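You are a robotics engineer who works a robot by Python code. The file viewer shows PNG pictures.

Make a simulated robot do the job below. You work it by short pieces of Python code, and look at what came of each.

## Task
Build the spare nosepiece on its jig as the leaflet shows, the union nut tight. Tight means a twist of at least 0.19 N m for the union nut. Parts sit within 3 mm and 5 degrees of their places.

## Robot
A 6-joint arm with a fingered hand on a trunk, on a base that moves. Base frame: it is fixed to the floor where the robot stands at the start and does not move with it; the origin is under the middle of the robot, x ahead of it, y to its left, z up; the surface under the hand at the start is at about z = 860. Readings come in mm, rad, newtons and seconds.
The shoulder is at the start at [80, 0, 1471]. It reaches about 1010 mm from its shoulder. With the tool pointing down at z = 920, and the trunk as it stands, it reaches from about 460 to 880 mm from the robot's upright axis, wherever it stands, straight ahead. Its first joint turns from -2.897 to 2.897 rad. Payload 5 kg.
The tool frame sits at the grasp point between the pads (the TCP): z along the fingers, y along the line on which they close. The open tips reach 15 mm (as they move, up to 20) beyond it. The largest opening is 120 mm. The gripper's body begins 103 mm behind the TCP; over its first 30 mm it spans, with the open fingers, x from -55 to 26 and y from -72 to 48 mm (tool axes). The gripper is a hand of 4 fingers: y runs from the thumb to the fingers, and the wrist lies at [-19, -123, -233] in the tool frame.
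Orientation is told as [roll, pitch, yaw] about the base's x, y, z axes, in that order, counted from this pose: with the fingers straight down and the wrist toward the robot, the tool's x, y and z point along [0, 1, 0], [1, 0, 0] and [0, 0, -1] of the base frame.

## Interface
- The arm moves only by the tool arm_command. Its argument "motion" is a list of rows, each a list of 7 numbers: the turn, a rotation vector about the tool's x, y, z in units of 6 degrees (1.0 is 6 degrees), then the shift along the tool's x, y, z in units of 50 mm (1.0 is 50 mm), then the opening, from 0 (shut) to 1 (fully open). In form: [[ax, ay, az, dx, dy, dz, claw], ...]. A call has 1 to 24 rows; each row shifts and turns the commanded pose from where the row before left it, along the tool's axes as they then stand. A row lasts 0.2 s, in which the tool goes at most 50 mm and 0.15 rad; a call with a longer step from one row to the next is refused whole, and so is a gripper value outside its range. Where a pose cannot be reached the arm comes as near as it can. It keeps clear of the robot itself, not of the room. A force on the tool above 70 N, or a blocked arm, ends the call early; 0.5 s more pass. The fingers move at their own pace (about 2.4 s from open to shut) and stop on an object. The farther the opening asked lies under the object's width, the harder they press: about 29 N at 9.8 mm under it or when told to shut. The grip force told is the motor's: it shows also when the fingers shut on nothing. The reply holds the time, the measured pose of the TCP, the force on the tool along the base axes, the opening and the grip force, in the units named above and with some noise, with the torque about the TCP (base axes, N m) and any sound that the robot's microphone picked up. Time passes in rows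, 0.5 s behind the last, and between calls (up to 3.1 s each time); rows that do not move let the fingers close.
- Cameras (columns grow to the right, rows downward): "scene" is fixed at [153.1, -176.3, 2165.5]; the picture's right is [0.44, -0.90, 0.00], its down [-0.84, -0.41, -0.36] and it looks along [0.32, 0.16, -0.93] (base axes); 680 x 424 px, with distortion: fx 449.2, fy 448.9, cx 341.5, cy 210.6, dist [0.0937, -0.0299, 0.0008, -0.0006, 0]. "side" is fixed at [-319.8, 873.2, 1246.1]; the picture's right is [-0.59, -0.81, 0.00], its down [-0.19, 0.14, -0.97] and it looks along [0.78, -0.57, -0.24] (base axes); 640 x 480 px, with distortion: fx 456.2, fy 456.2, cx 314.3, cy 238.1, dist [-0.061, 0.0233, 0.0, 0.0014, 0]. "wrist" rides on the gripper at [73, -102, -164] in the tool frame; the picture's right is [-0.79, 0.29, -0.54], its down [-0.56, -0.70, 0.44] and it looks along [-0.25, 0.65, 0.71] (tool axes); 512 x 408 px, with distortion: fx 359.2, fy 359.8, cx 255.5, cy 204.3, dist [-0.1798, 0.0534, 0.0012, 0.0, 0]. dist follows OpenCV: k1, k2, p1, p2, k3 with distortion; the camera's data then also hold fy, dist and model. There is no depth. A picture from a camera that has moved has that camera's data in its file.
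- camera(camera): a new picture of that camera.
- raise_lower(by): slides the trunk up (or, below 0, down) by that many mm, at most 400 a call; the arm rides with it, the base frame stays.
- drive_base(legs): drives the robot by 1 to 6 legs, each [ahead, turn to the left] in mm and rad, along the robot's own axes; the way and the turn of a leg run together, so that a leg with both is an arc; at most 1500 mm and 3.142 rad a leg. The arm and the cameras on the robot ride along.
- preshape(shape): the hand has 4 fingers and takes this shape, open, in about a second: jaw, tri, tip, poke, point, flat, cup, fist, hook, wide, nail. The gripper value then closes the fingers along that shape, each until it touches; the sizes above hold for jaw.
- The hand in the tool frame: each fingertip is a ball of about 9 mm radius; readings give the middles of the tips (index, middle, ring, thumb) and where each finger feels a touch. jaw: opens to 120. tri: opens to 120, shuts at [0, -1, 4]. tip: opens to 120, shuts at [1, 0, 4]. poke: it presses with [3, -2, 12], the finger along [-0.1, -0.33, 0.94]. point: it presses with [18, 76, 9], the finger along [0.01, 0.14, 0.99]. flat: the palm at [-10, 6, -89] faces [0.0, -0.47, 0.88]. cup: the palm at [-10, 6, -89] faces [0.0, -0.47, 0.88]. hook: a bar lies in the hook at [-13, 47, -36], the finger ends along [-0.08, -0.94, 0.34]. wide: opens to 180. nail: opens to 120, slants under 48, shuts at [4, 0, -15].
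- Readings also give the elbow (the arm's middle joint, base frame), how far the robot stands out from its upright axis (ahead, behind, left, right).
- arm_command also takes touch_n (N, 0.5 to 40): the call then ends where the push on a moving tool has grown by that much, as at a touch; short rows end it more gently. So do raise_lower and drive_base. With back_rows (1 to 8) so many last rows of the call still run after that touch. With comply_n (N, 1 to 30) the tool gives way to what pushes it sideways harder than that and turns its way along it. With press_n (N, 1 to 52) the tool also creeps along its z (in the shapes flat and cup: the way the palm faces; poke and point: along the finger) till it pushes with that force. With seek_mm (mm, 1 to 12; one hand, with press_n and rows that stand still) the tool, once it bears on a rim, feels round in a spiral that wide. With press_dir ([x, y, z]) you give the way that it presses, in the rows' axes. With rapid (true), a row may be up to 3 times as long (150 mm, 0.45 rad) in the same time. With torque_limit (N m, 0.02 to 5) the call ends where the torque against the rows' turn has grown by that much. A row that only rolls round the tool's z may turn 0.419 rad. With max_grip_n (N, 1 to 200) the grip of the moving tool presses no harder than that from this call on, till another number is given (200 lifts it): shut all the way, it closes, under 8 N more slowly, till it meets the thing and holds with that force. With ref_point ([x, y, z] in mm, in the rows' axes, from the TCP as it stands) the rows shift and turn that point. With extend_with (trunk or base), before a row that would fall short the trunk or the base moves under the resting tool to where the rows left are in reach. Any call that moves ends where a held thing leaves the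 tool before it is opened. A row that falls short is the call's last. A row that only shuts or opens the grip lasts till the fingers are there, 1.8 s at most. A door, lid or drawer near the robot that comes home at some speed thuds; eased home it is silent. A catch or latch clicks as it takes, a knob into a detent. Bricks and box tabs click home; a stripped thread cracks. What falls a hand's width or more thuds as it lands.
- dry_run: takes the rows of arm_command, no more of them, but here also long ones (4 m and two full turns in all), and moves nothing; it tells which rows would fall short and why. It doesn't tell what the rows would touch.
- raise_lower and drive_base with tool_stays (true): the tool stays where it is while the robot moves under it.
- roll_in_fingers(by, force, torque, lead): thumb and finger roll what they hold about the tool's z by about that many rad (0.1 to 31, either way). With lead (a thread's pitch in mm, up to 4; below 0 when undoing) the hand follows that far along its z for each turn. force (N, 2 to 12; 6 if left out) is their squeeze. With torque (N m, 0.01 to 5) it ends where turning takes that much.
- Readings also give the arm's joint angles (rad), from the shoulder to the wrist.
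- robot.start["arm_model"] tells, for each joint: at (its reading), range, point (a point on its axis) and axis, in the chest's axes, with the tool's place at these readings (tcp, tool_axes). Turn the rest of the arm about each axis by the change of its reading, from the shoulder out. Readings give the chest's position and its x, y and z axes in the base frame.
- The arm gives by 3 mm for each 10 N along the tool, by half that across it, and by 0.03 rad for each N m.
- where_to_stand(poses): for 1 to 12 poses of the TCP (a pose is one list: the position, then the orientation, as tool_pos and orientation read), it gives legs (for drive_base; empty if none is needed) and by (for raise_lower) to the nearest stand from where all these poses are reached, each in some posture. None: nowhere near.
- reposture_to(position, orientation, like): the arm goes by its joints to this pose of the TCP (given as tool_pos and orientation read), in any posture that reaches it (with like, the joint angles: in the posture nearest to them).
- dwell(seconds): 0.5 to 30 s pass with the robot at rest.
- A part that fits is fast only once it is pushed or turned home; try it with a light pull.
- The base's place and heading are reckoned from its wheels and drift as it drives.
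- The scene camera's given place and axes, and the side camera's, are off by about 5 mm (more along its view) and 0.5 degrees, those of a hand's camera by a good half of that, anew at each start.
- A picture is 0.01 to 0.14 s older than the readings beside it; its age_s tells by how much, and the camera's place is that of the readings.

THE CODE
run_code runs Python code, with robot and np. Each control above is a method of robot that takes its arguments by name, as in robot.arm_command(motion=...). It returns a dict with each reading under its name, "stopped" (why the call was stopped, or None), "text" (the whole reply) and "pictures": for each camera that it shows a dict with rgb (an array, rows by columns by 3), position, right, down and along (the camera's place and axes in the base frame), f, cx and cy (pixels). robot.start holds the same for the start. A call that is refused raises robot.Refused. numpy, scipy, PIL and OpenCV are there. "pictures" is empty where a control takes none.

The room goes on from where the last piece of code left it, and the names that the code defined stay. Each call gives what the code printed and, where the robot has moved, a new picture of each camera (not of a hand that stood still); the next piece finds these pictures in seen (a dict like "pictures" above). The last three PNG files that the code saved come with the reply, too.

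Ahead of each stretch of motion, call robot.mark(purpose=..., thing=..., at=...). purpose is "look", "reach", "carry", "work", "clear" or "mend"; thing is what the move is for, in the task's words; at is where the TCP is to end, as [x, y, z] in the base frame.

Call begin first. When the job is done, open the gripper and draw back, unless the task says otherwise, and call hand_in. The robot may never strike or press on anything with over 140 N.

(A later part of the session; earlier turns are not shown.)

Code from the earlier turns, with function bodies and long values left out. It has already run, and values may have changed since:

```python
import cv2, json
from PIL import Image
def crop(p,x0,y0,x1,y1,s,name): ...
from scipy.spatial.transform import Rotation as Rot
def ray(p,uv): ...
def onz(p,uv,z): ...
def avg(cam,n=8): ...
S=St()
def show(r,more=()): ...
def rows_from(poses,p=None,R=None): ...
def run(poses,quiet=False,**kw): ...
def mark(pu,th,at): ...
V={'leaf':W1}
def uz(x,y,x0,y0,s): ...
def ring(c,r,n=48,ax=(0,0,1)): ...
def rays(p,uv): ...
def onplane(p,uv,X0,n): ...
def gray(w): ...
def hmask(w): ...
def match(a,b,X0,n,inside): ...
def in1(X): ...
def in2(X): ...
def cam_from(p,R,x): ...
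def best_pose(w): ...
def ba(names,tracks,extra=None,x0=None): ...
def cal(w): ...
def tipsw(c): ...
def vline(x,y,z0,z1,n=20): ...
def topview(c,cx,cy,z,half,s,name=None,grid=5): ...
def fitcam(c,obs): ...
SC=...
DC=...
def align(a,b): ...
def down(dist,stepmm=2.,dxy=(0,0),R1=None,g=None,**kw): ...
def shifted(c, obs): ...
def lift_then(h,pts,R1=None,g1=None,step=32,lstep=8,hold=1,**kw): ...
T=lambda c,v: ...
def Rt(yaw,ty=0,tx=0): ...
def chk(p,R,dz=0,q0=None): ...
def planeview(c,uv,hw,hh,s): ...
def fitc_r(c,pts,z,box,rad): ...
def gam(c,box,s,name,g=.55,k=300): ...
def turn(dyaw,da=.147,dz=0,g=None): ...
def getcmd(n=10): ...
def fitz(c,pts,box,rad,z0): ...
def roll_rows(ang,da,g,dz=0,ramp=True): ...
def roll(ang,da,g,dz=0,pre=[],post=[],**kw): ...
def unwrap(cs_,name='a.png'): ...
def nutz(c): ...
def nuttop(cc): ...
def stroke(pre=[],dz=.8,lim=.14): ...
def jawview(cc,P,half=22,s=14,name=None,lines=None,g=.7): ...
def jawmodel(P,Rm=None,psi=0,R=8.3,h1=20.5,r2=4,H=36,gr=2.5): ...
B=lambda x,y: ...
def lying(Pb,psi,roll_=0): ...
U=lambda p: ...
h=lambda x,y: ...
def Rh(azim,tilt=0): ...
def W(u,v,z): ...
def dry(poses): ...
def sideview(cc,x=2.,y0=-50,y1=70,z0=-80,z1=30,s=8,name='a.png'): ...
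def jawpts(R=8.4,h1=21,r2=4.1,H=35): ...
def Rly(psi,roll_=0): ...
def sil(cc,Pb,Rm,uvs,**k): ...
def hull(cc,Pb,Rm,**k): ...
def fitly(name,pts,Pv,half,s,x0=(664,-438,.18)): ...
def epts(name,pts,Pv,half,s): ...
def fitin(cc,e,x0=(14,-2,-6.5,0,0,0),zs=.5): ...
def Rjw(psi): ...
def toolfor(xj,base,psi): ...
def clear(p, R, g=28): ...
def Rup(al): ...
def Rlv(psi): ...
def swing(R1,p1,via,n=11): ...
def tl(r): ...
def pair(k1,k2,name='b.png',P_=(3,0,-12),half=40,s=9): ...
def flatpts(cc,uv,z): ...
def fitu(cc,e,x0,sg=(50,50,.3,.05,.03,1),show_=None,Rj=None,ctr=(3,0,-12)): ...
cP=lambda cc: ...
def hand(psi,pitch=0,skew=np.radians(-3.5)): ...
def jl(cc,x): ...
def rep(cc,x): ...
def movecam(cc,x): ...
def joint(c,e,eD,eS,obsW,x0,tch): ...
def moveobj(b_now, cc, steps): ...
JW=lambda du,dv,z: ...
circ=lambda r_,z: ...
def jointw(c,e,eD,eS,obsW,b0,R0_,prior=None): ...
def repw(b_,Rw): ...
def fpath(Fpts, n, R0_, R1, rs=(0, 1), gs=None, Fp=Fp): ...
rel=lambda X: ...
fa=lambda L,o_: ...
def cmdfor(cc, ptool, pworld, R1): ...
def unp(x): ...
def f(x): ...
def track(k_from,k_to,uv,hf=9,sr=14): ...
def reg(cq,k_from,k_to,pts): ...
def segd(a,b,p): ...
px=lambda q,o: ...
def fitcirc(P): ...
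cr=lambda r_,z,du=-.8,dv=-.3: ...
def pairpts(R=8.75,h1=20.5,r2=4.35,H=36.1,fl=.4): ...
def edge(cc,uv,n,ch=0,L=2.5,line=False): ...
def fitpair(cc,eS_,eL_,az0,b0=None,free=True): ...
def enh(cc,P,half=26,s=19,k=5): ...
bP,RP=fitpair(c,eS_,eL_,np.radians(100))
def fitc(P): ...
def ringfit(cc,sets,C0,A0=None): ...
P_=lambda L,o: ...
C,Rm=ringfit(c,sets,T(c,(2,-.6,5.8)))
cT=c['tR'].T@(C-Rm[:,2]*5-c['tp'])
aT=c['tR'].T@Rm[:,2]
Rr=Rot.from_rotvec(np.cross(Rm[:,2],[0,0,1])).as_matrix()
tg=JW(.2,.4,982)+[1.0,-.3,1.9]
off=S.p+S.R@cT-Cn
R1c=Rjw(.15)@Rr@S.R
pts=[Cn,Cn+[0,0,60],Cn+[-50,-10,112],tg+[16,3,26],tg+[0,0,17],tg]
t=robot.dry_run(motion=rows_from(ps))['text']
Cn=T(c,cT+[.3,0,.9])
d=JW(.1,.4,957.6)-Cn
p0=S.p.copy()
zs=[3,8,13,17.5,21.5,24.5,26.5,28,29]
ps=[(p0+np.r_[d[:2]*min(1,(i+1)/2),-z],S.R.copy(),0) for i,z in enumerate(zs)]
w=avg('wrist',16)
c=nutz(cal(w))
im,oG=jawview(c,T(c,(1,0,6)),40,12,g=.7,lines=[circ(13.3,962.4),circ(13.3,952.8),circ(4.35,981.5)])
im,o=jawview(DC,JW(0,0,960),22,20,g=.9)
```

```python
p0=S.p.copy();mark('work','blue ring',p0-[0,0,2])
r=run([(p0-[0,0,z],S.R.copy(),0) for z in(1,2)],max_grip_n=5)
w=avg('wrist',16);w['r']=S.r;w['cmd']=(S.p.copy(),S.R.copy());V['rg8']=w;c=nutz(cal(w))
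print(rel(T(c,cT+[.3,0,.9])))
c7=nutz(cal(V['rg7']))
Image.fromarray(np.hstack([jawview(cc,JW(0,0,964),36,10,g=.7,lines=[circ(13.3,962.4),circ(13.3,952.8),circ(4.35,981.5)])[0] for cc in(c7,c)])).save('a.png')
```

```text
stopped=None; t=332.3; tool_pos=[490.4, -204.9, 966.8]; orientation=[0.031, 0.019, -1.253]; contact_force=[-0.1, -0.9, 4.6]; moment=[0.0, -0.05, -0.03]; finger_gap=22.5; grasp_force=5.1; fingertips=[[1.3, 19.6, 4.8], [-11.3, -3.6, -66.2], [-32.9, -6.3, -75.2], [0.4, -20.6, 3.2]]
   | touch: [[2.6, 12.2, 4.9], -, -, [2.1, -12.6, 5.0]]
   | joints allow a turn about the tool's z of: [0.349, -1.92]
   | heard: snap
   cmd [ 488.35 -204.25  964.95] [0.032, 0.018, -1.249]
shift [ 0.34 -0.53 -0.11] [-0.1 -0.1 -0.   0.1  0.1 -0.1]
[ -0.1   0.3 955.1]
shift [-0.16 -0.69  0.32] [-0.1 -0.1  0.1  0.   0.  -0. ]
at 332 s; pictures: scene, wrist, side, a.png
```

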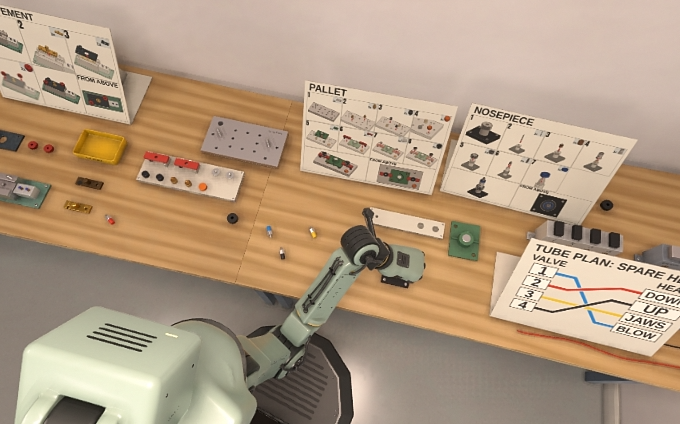

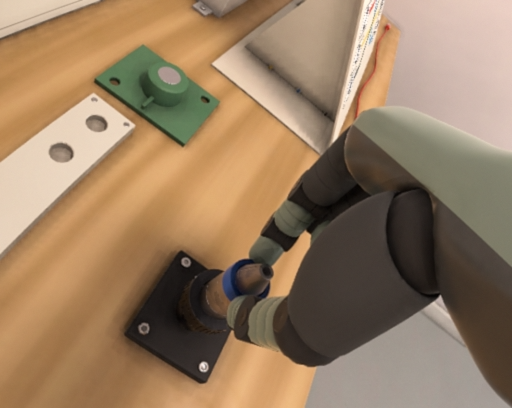

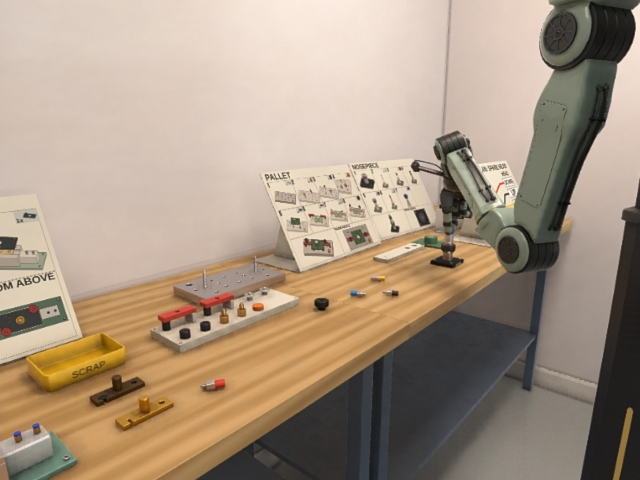

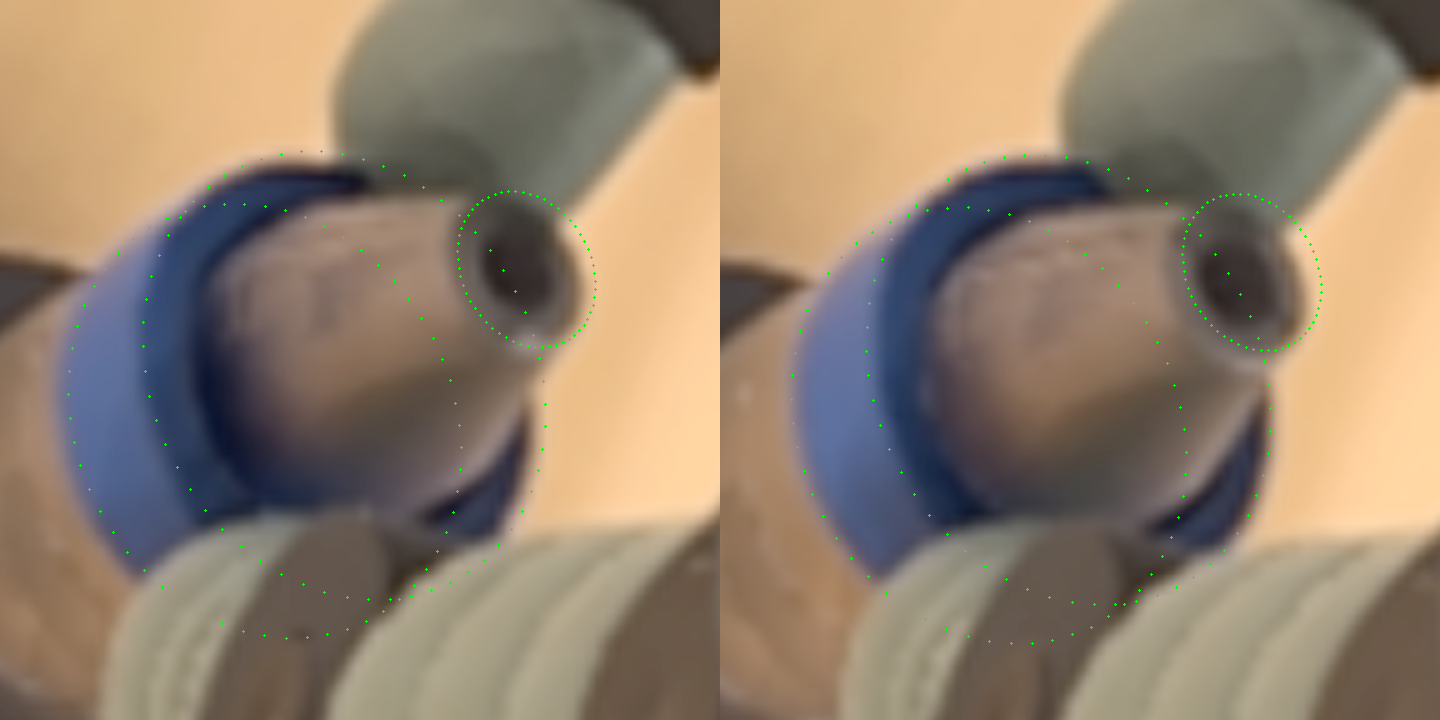

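```python
print([(k,l) for k,w_ in V.items() if w_.get('r') for l in w_['r']['text'].split('\n') if l.startswith('heard')])
p0=S.p.copy();mark('work','blue ring',p0+[0,0,4])
r=run([(p0+[0,0,z],S.R.copy(),0) for z in(2,4,4,4)],max_grip_n=5)
w=avg('wrist',16);w['r']=S.r;w['cmd']=(S.p.copy(),S.R.copy());V['rg9']=w;c=nutz(cal(w))
print(rel(T(c,cT+[.3,0,.9])))
c8=nutz(cal(V['rg8']))
Image.fromarray(np.hstack([jawview(cc,JW(0,0,964),36,10,g=.7,lines=[circ(13.3,962.4),circ(13.3,952.8),circ(4.35,981.5)])[0] for cc in(c8,c)])).save('a.png')
```

```text
[('lv1', 'heard: thud'), ('rg8', 'heard: snap')]
stopped=None; t=333.6; tool_pos=[490.9, -204.6, 967.9]; orientation=[0.028, 0.021, -1.254]; contact_force=[-1.7, -1.1, 0.9]; moment=[-0.01, 0.04, -0.04]; finger_gap=20.9; grasp_force=5.0; fingertips=[[1.3, 19.6, 4.8], [-11.0, -4.7, -67.1], [-34.0, -6.0, -75.3], [-0.1, -20.2, 3.6]]
   | mean force: [-1.64, -2.56, 0.61]
   | touch: [[3.2, 12.9, 7.3], -, -, [2.0, -13.6, 8.3]]
   | joints allow a turn about the tool's z of: [0.349, -1.92]
   cmd [ 488.35 -204.25  968.95] [0.032, 0.018, -1.249]
shift [ 1.14 -0.67 -0.35] [ 0.1 -0.  -0.1  0.1  0.  -0.2]
[  1.1   0.5 957.7]
shift [ 0.34 -0.53 -0.11] [-0.1 -0.1 -0.   0.1  0.1 -0.1]
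at 334 s; pictures: scene, wrist, side, a.png
```

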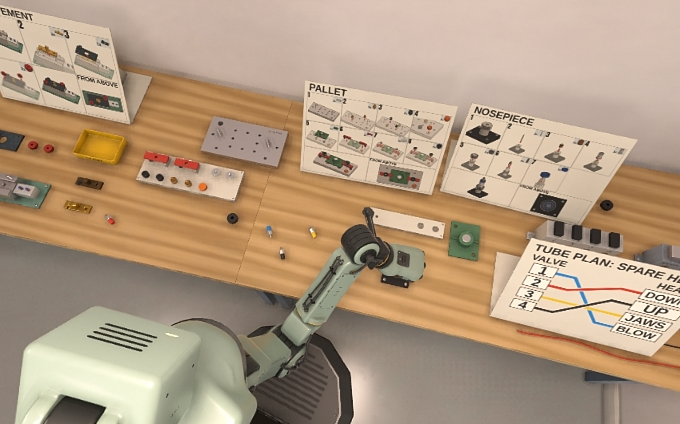

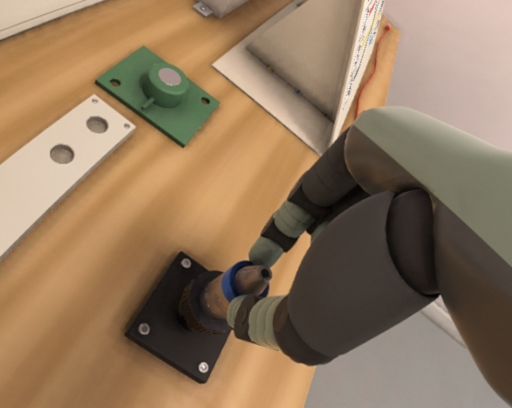

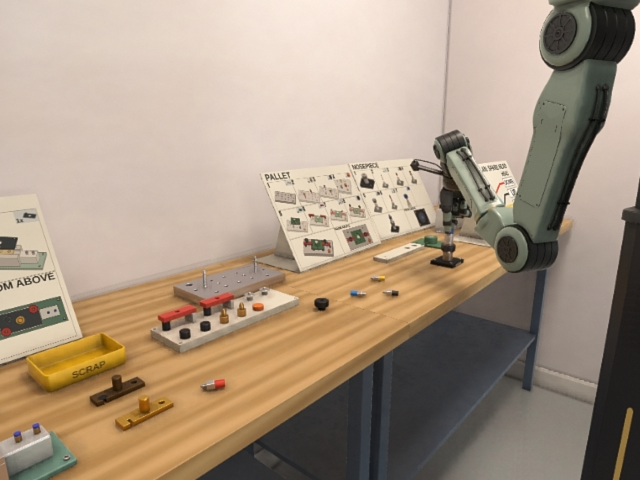

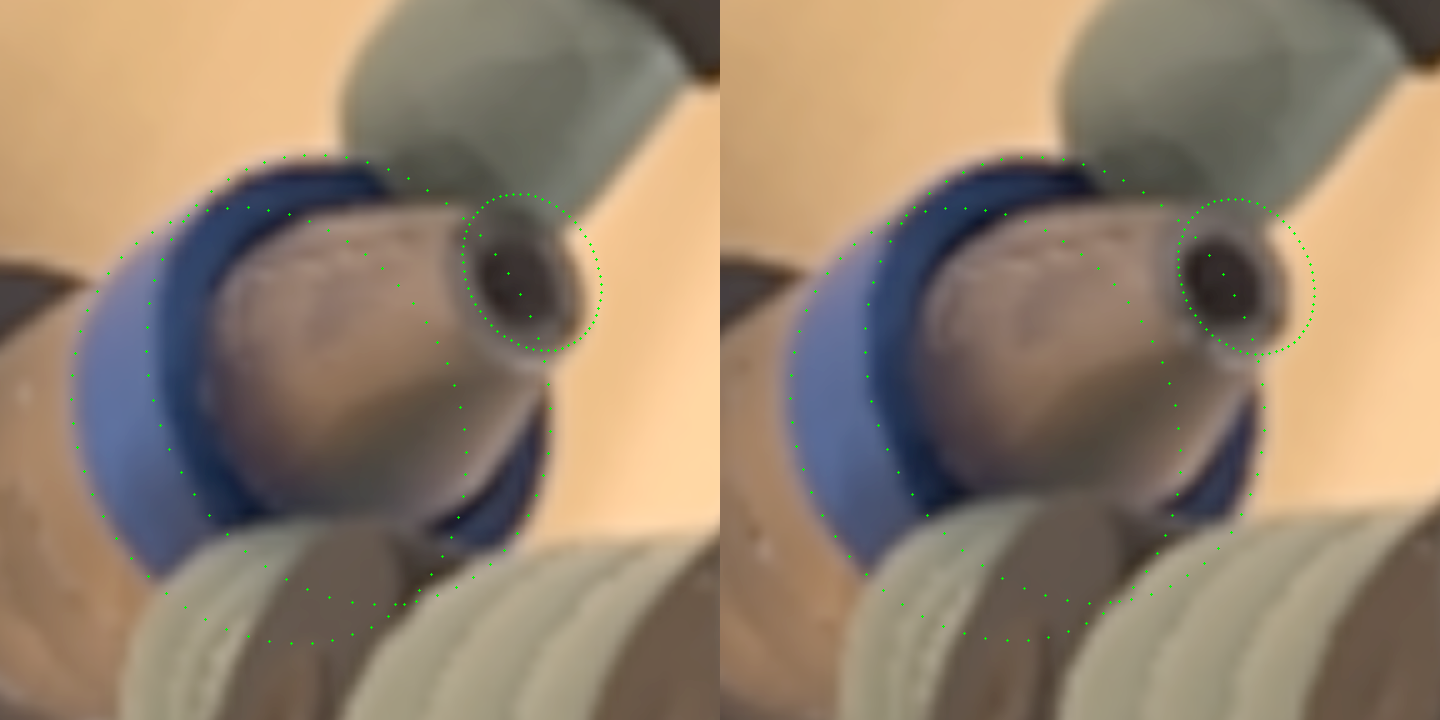

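```python
mark('clear','blue ring',S.p+[0,0,130])
r=run([(S.p.copy(),S.R.copy(),.42)],max_grip_n=200)
w=avg('wrist',30);w['r']=S.r;w['cmd']=(S.p.copy(),S.R.copy());V['fin1']=w;c=nutz(cal(w))
Image.fromarray(np.hstack([jawview(c,JW(0,0,945),60,6,g=.7,lines=L)[0] for L in([],[circ(13.3,962.4),circ(13.3,952.8),circ(4.35,981.5)])])).save('a.png')
im,oE=enh(c,JW(0,0,970),k=12);Image.fromarray(im).save('b.png');print(oE)
r=robot.raise_lower(by=130);S.r=r;S.p=S.p+[0,0,130];show(r)
w=avg('wrist',16);w['r']=S.r;w['cmd']=(S.p.copy(),S.R.copy());V['fin2']=w;c2=cal(w)
DC['rgb']=avg('side',24)['rgb'];SC['rgb']=avg('scene',24)['rgb']
Image.fromarray(np.hstack([jawview(c2,JW(0,0,930),60,6,g=.7)[0],jawview(DC,JW(0,0,925),30,12,g=.9)[0]])).save('c.png')
```

```text
stopped=None; t=335.2; tool_pos=[492.3, -204.2, 970.0]; orientation=[0.031, 0.021, -1.253]; contact_force=[0.2, 0.0, 0.3]; moment=[-0.01, -0.03, 0.03]; finger_gap=51.3; grasp_force=0.0; fingertips=[[-0.4, 34.6, 4.7], [-10.3, -5.5, -55.7], [-33.4, -9.4, -65.8], [0.1, -36.0, 3.4]]
   | mean force: [-0.43, -0.66, 0.15]
   | joints allow a turn about the tool's z of: [0.349, -1.92]
   cmd [ 488.35 -204.25  968.95] [0.032, 0.018, -1.249]
shift [ 0.62 -1.53 -0.2 ] [ 0.1  0.1 -0.2  0.1  0.1 -0.4]
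(231, 252, 19)
stopped=None; t=337.3; tool_pos=[491.0, -204.2, 1097.7]; orientation=[0.03, 0.022, -1.252]; contact_force=[1.2, -0.1, 0.0]; moment=[-0.03, 0.0, 0.02]; finger_gap=51.6; grasp_force=0.2; fingertips=[[-0.4, 34.6, 4.7], [-11.3, -4.1, -54.9], [-33.4, -9.4, -65.8], [0.1, -36.0, 3.4]]
at 337 s; pictures: scene, wrist, side, a.png, b.png, c.png
```

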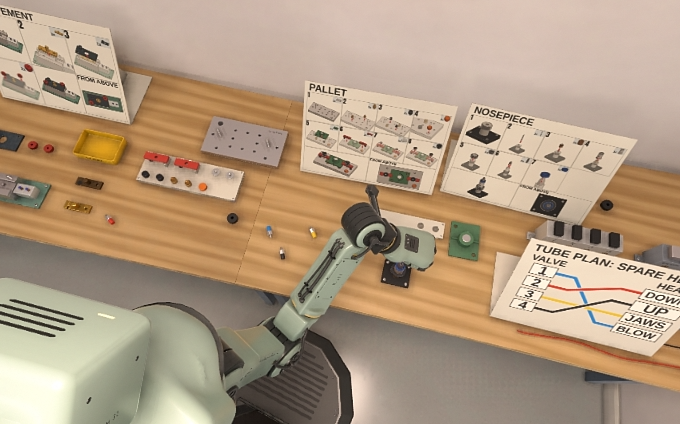

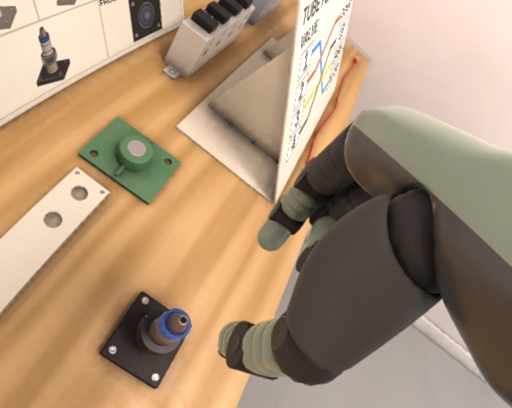

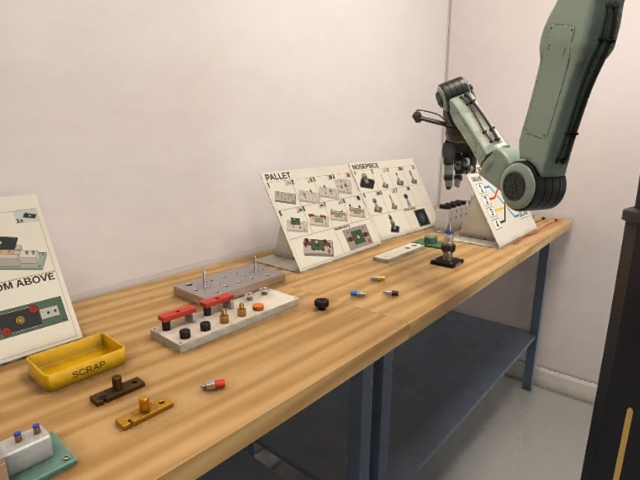

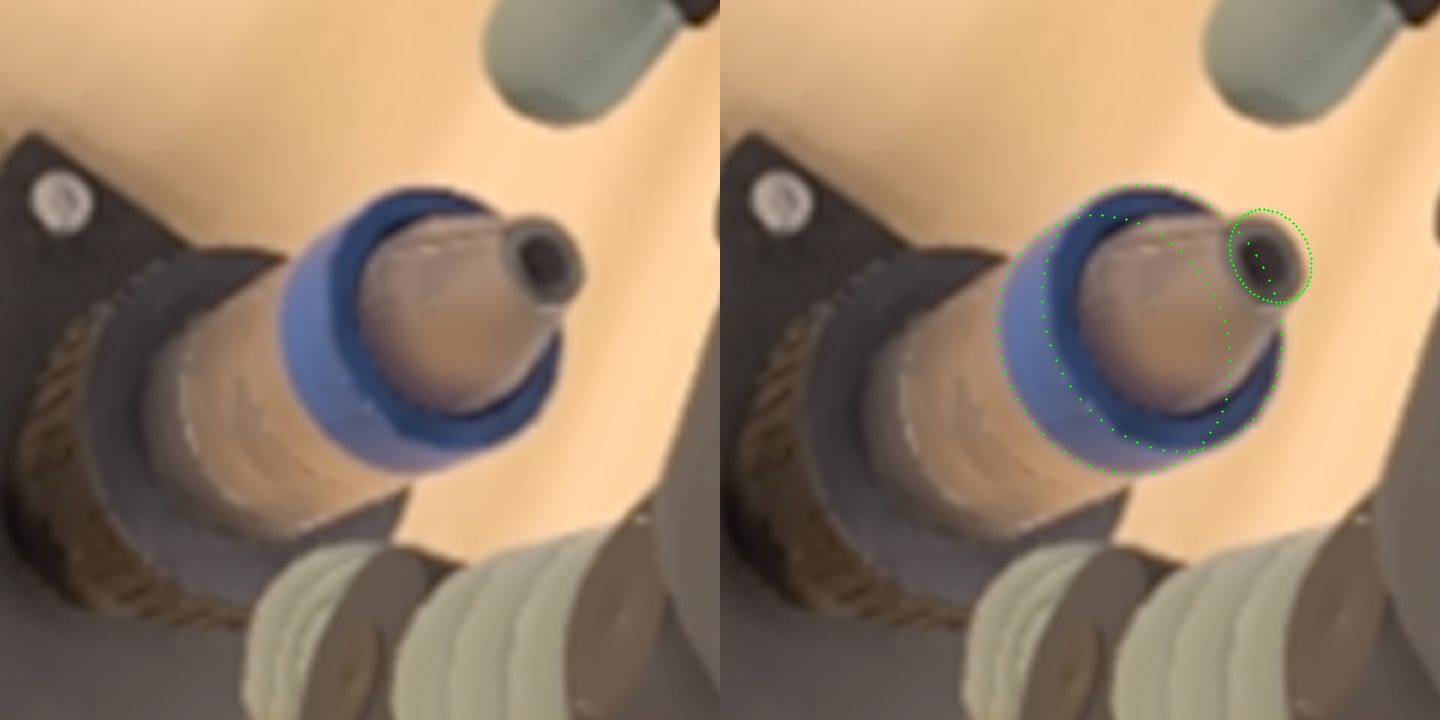

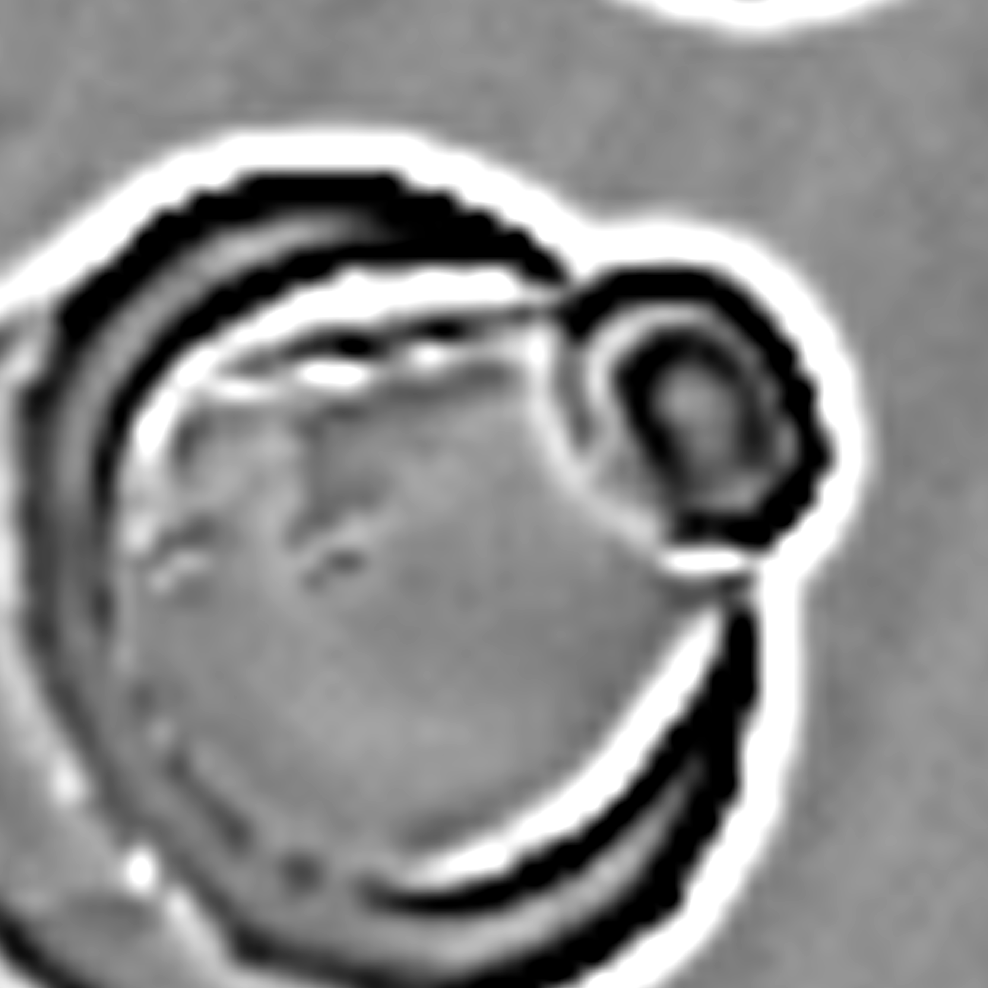

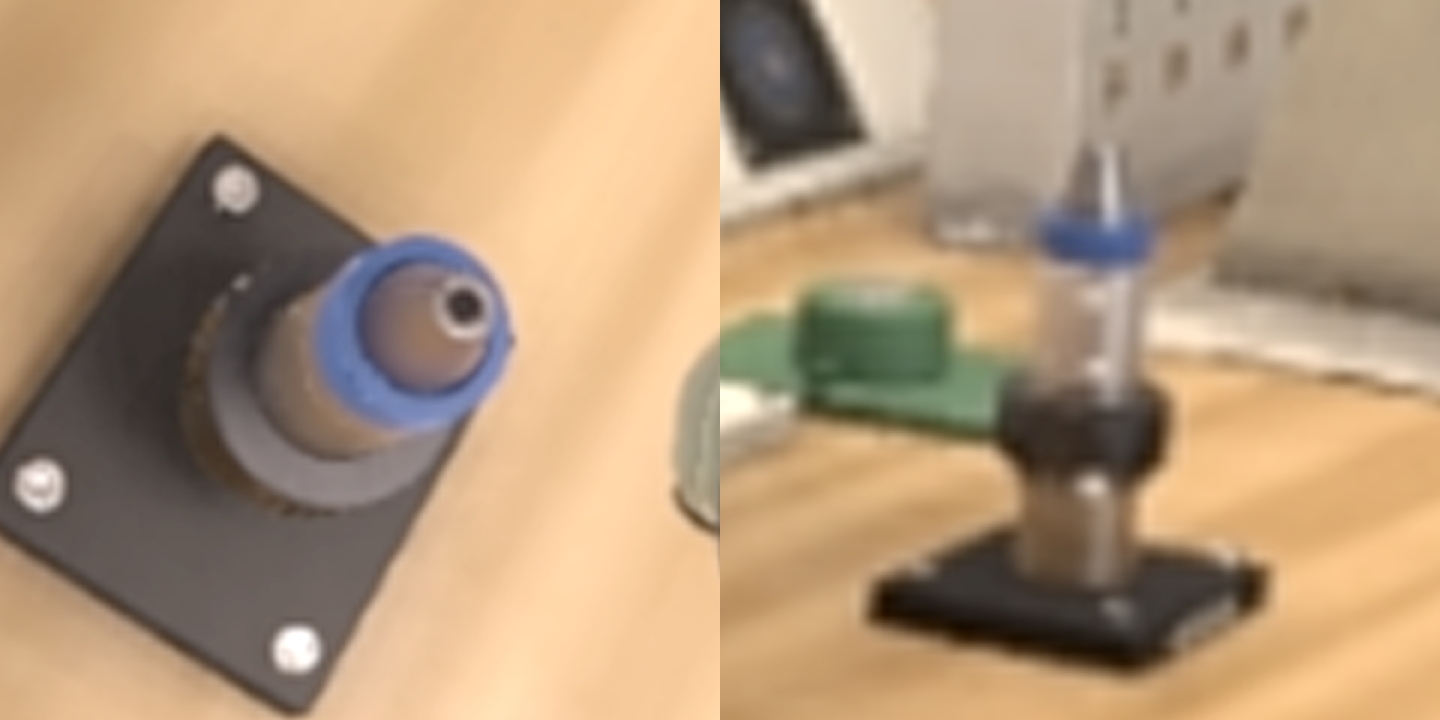

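```python
w=V['fin2'];crop(w,0,0,180,100,8,'a.png')
s0=np.asarray(robot.start['pictures']['scene']['rgb']);s1=SC['rgb']
Image.fromarray(np.vstack([cv2.resize(s0[60:350],None,fx=2,fy=2,interpolation=cv2.INTER_CUBIC),cv2.resize(s1[60:350],None,fx=2,fy=2,interpolation=cv2.INTER_CUBIC)])).save('b.png')
# heading of the split, from the close picture
top=onz(c,px((700,420),oE),981.0);print('tip',rel(top))
for q in[(240,375),(340,360),(430,342),(500,332)]:
    o_,d_=ray(c,px(q,oE));ss=np.linspace(140,230,4000);X=o_+ss[:,None]*d_/np.linalg.norm(d_)
    rr=np.interp(X[:,2],[945,965.9,981.5,982],[8.85,8.85,4.45,0]);i=np.argmax(np.linalg.norm(X[:,:2]-top[:2],axis=1)<rr)
    print(rel(X[i]),np.degrees(np.arctan2(*(X[i]-top)[1::-1])).round(1)+90)
```

```text
tip [ -0.    0.8 981. ]
[  8.5  -0.1 967. ] 96.8
[  7.3   0.1 971.3] 97.6
[  6.2   0.1 974.9] 96.8
[  5.4   0.3 977.8] 97.9
at 337 s; pictures: a.png, b.png
```

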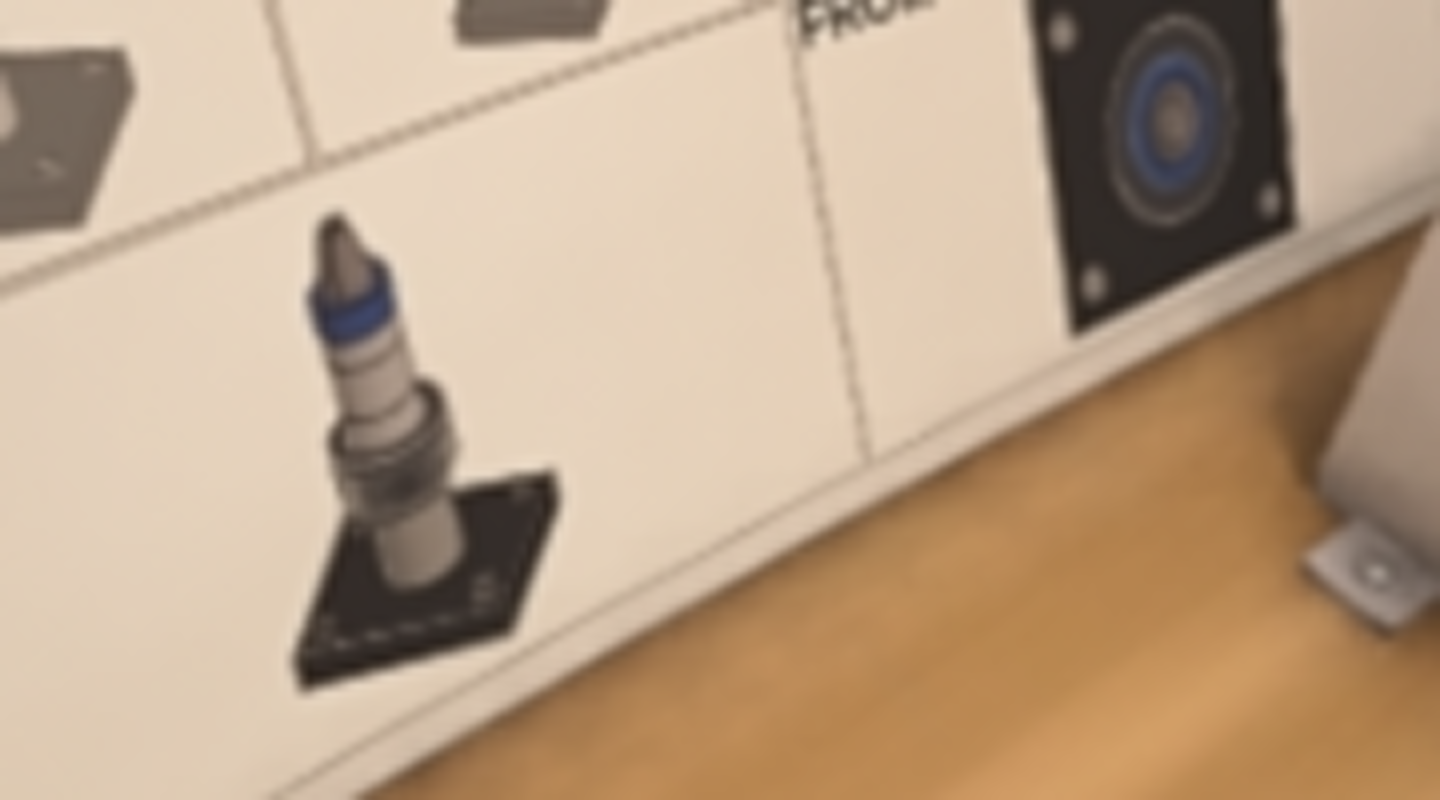

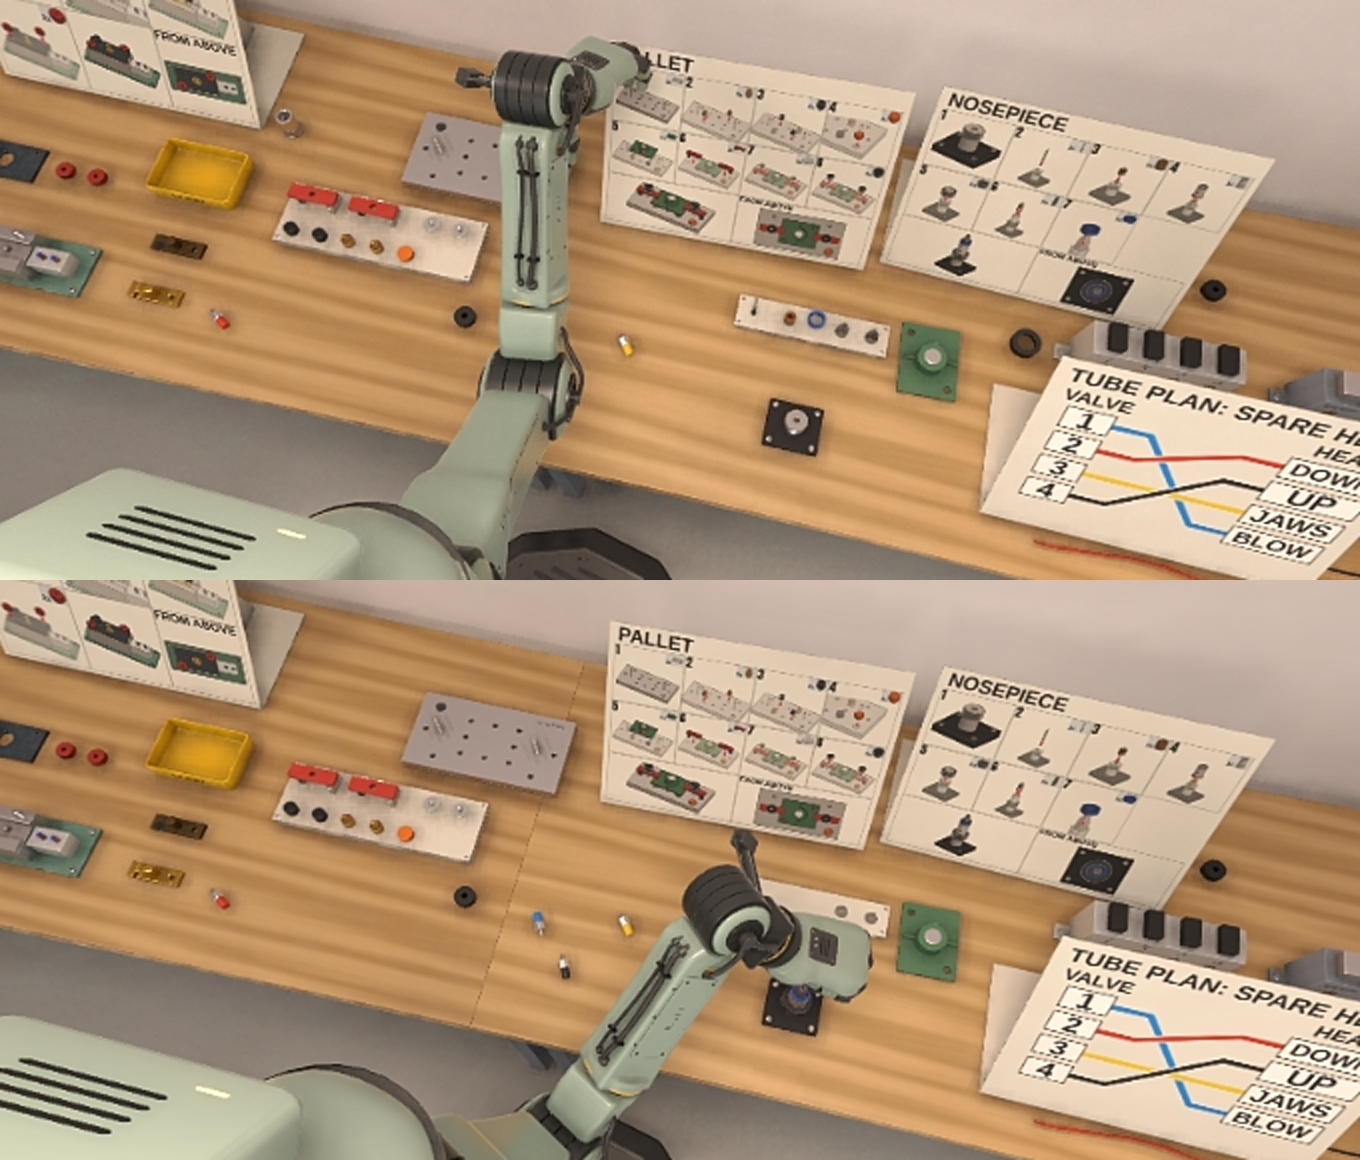

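```python
eS_=np.array([edge(c,px(q,oE),n,3,1.5) for q,n in[((400,265),(.1,1)),((480,265),(.05,1)),((660,262),(0,1)),((780,320),(1,-1)),((832,450),(1,0)),((790,530),(1,.8)),((680,700),(1,.8)),((600,795),(1,.9))]])
eL_=np.array([px(q,oE) for q in[(240,375),(340,360),(430,342),(500,332)]])
bF,RF=fitpair(c,eS_,eL_,np.radians(100))
```

```text
[ 0.9  1.3 -1.5 -0.3  0.5 -2.6  1.2  1.4 -0.8  0.2 -0.   0.9  0.8  1.2 -1.5  0.7  1.7] dR 0.5 sd az 1.1
base du,dv,z 0.3 0.5 945.4 axis u,v [0.6 0.7] tilt 1.0 az 100.8
at 337 s; pictures: none, as the robot has not moved
```

Request:
hand_in()

```text
Handed in.
```

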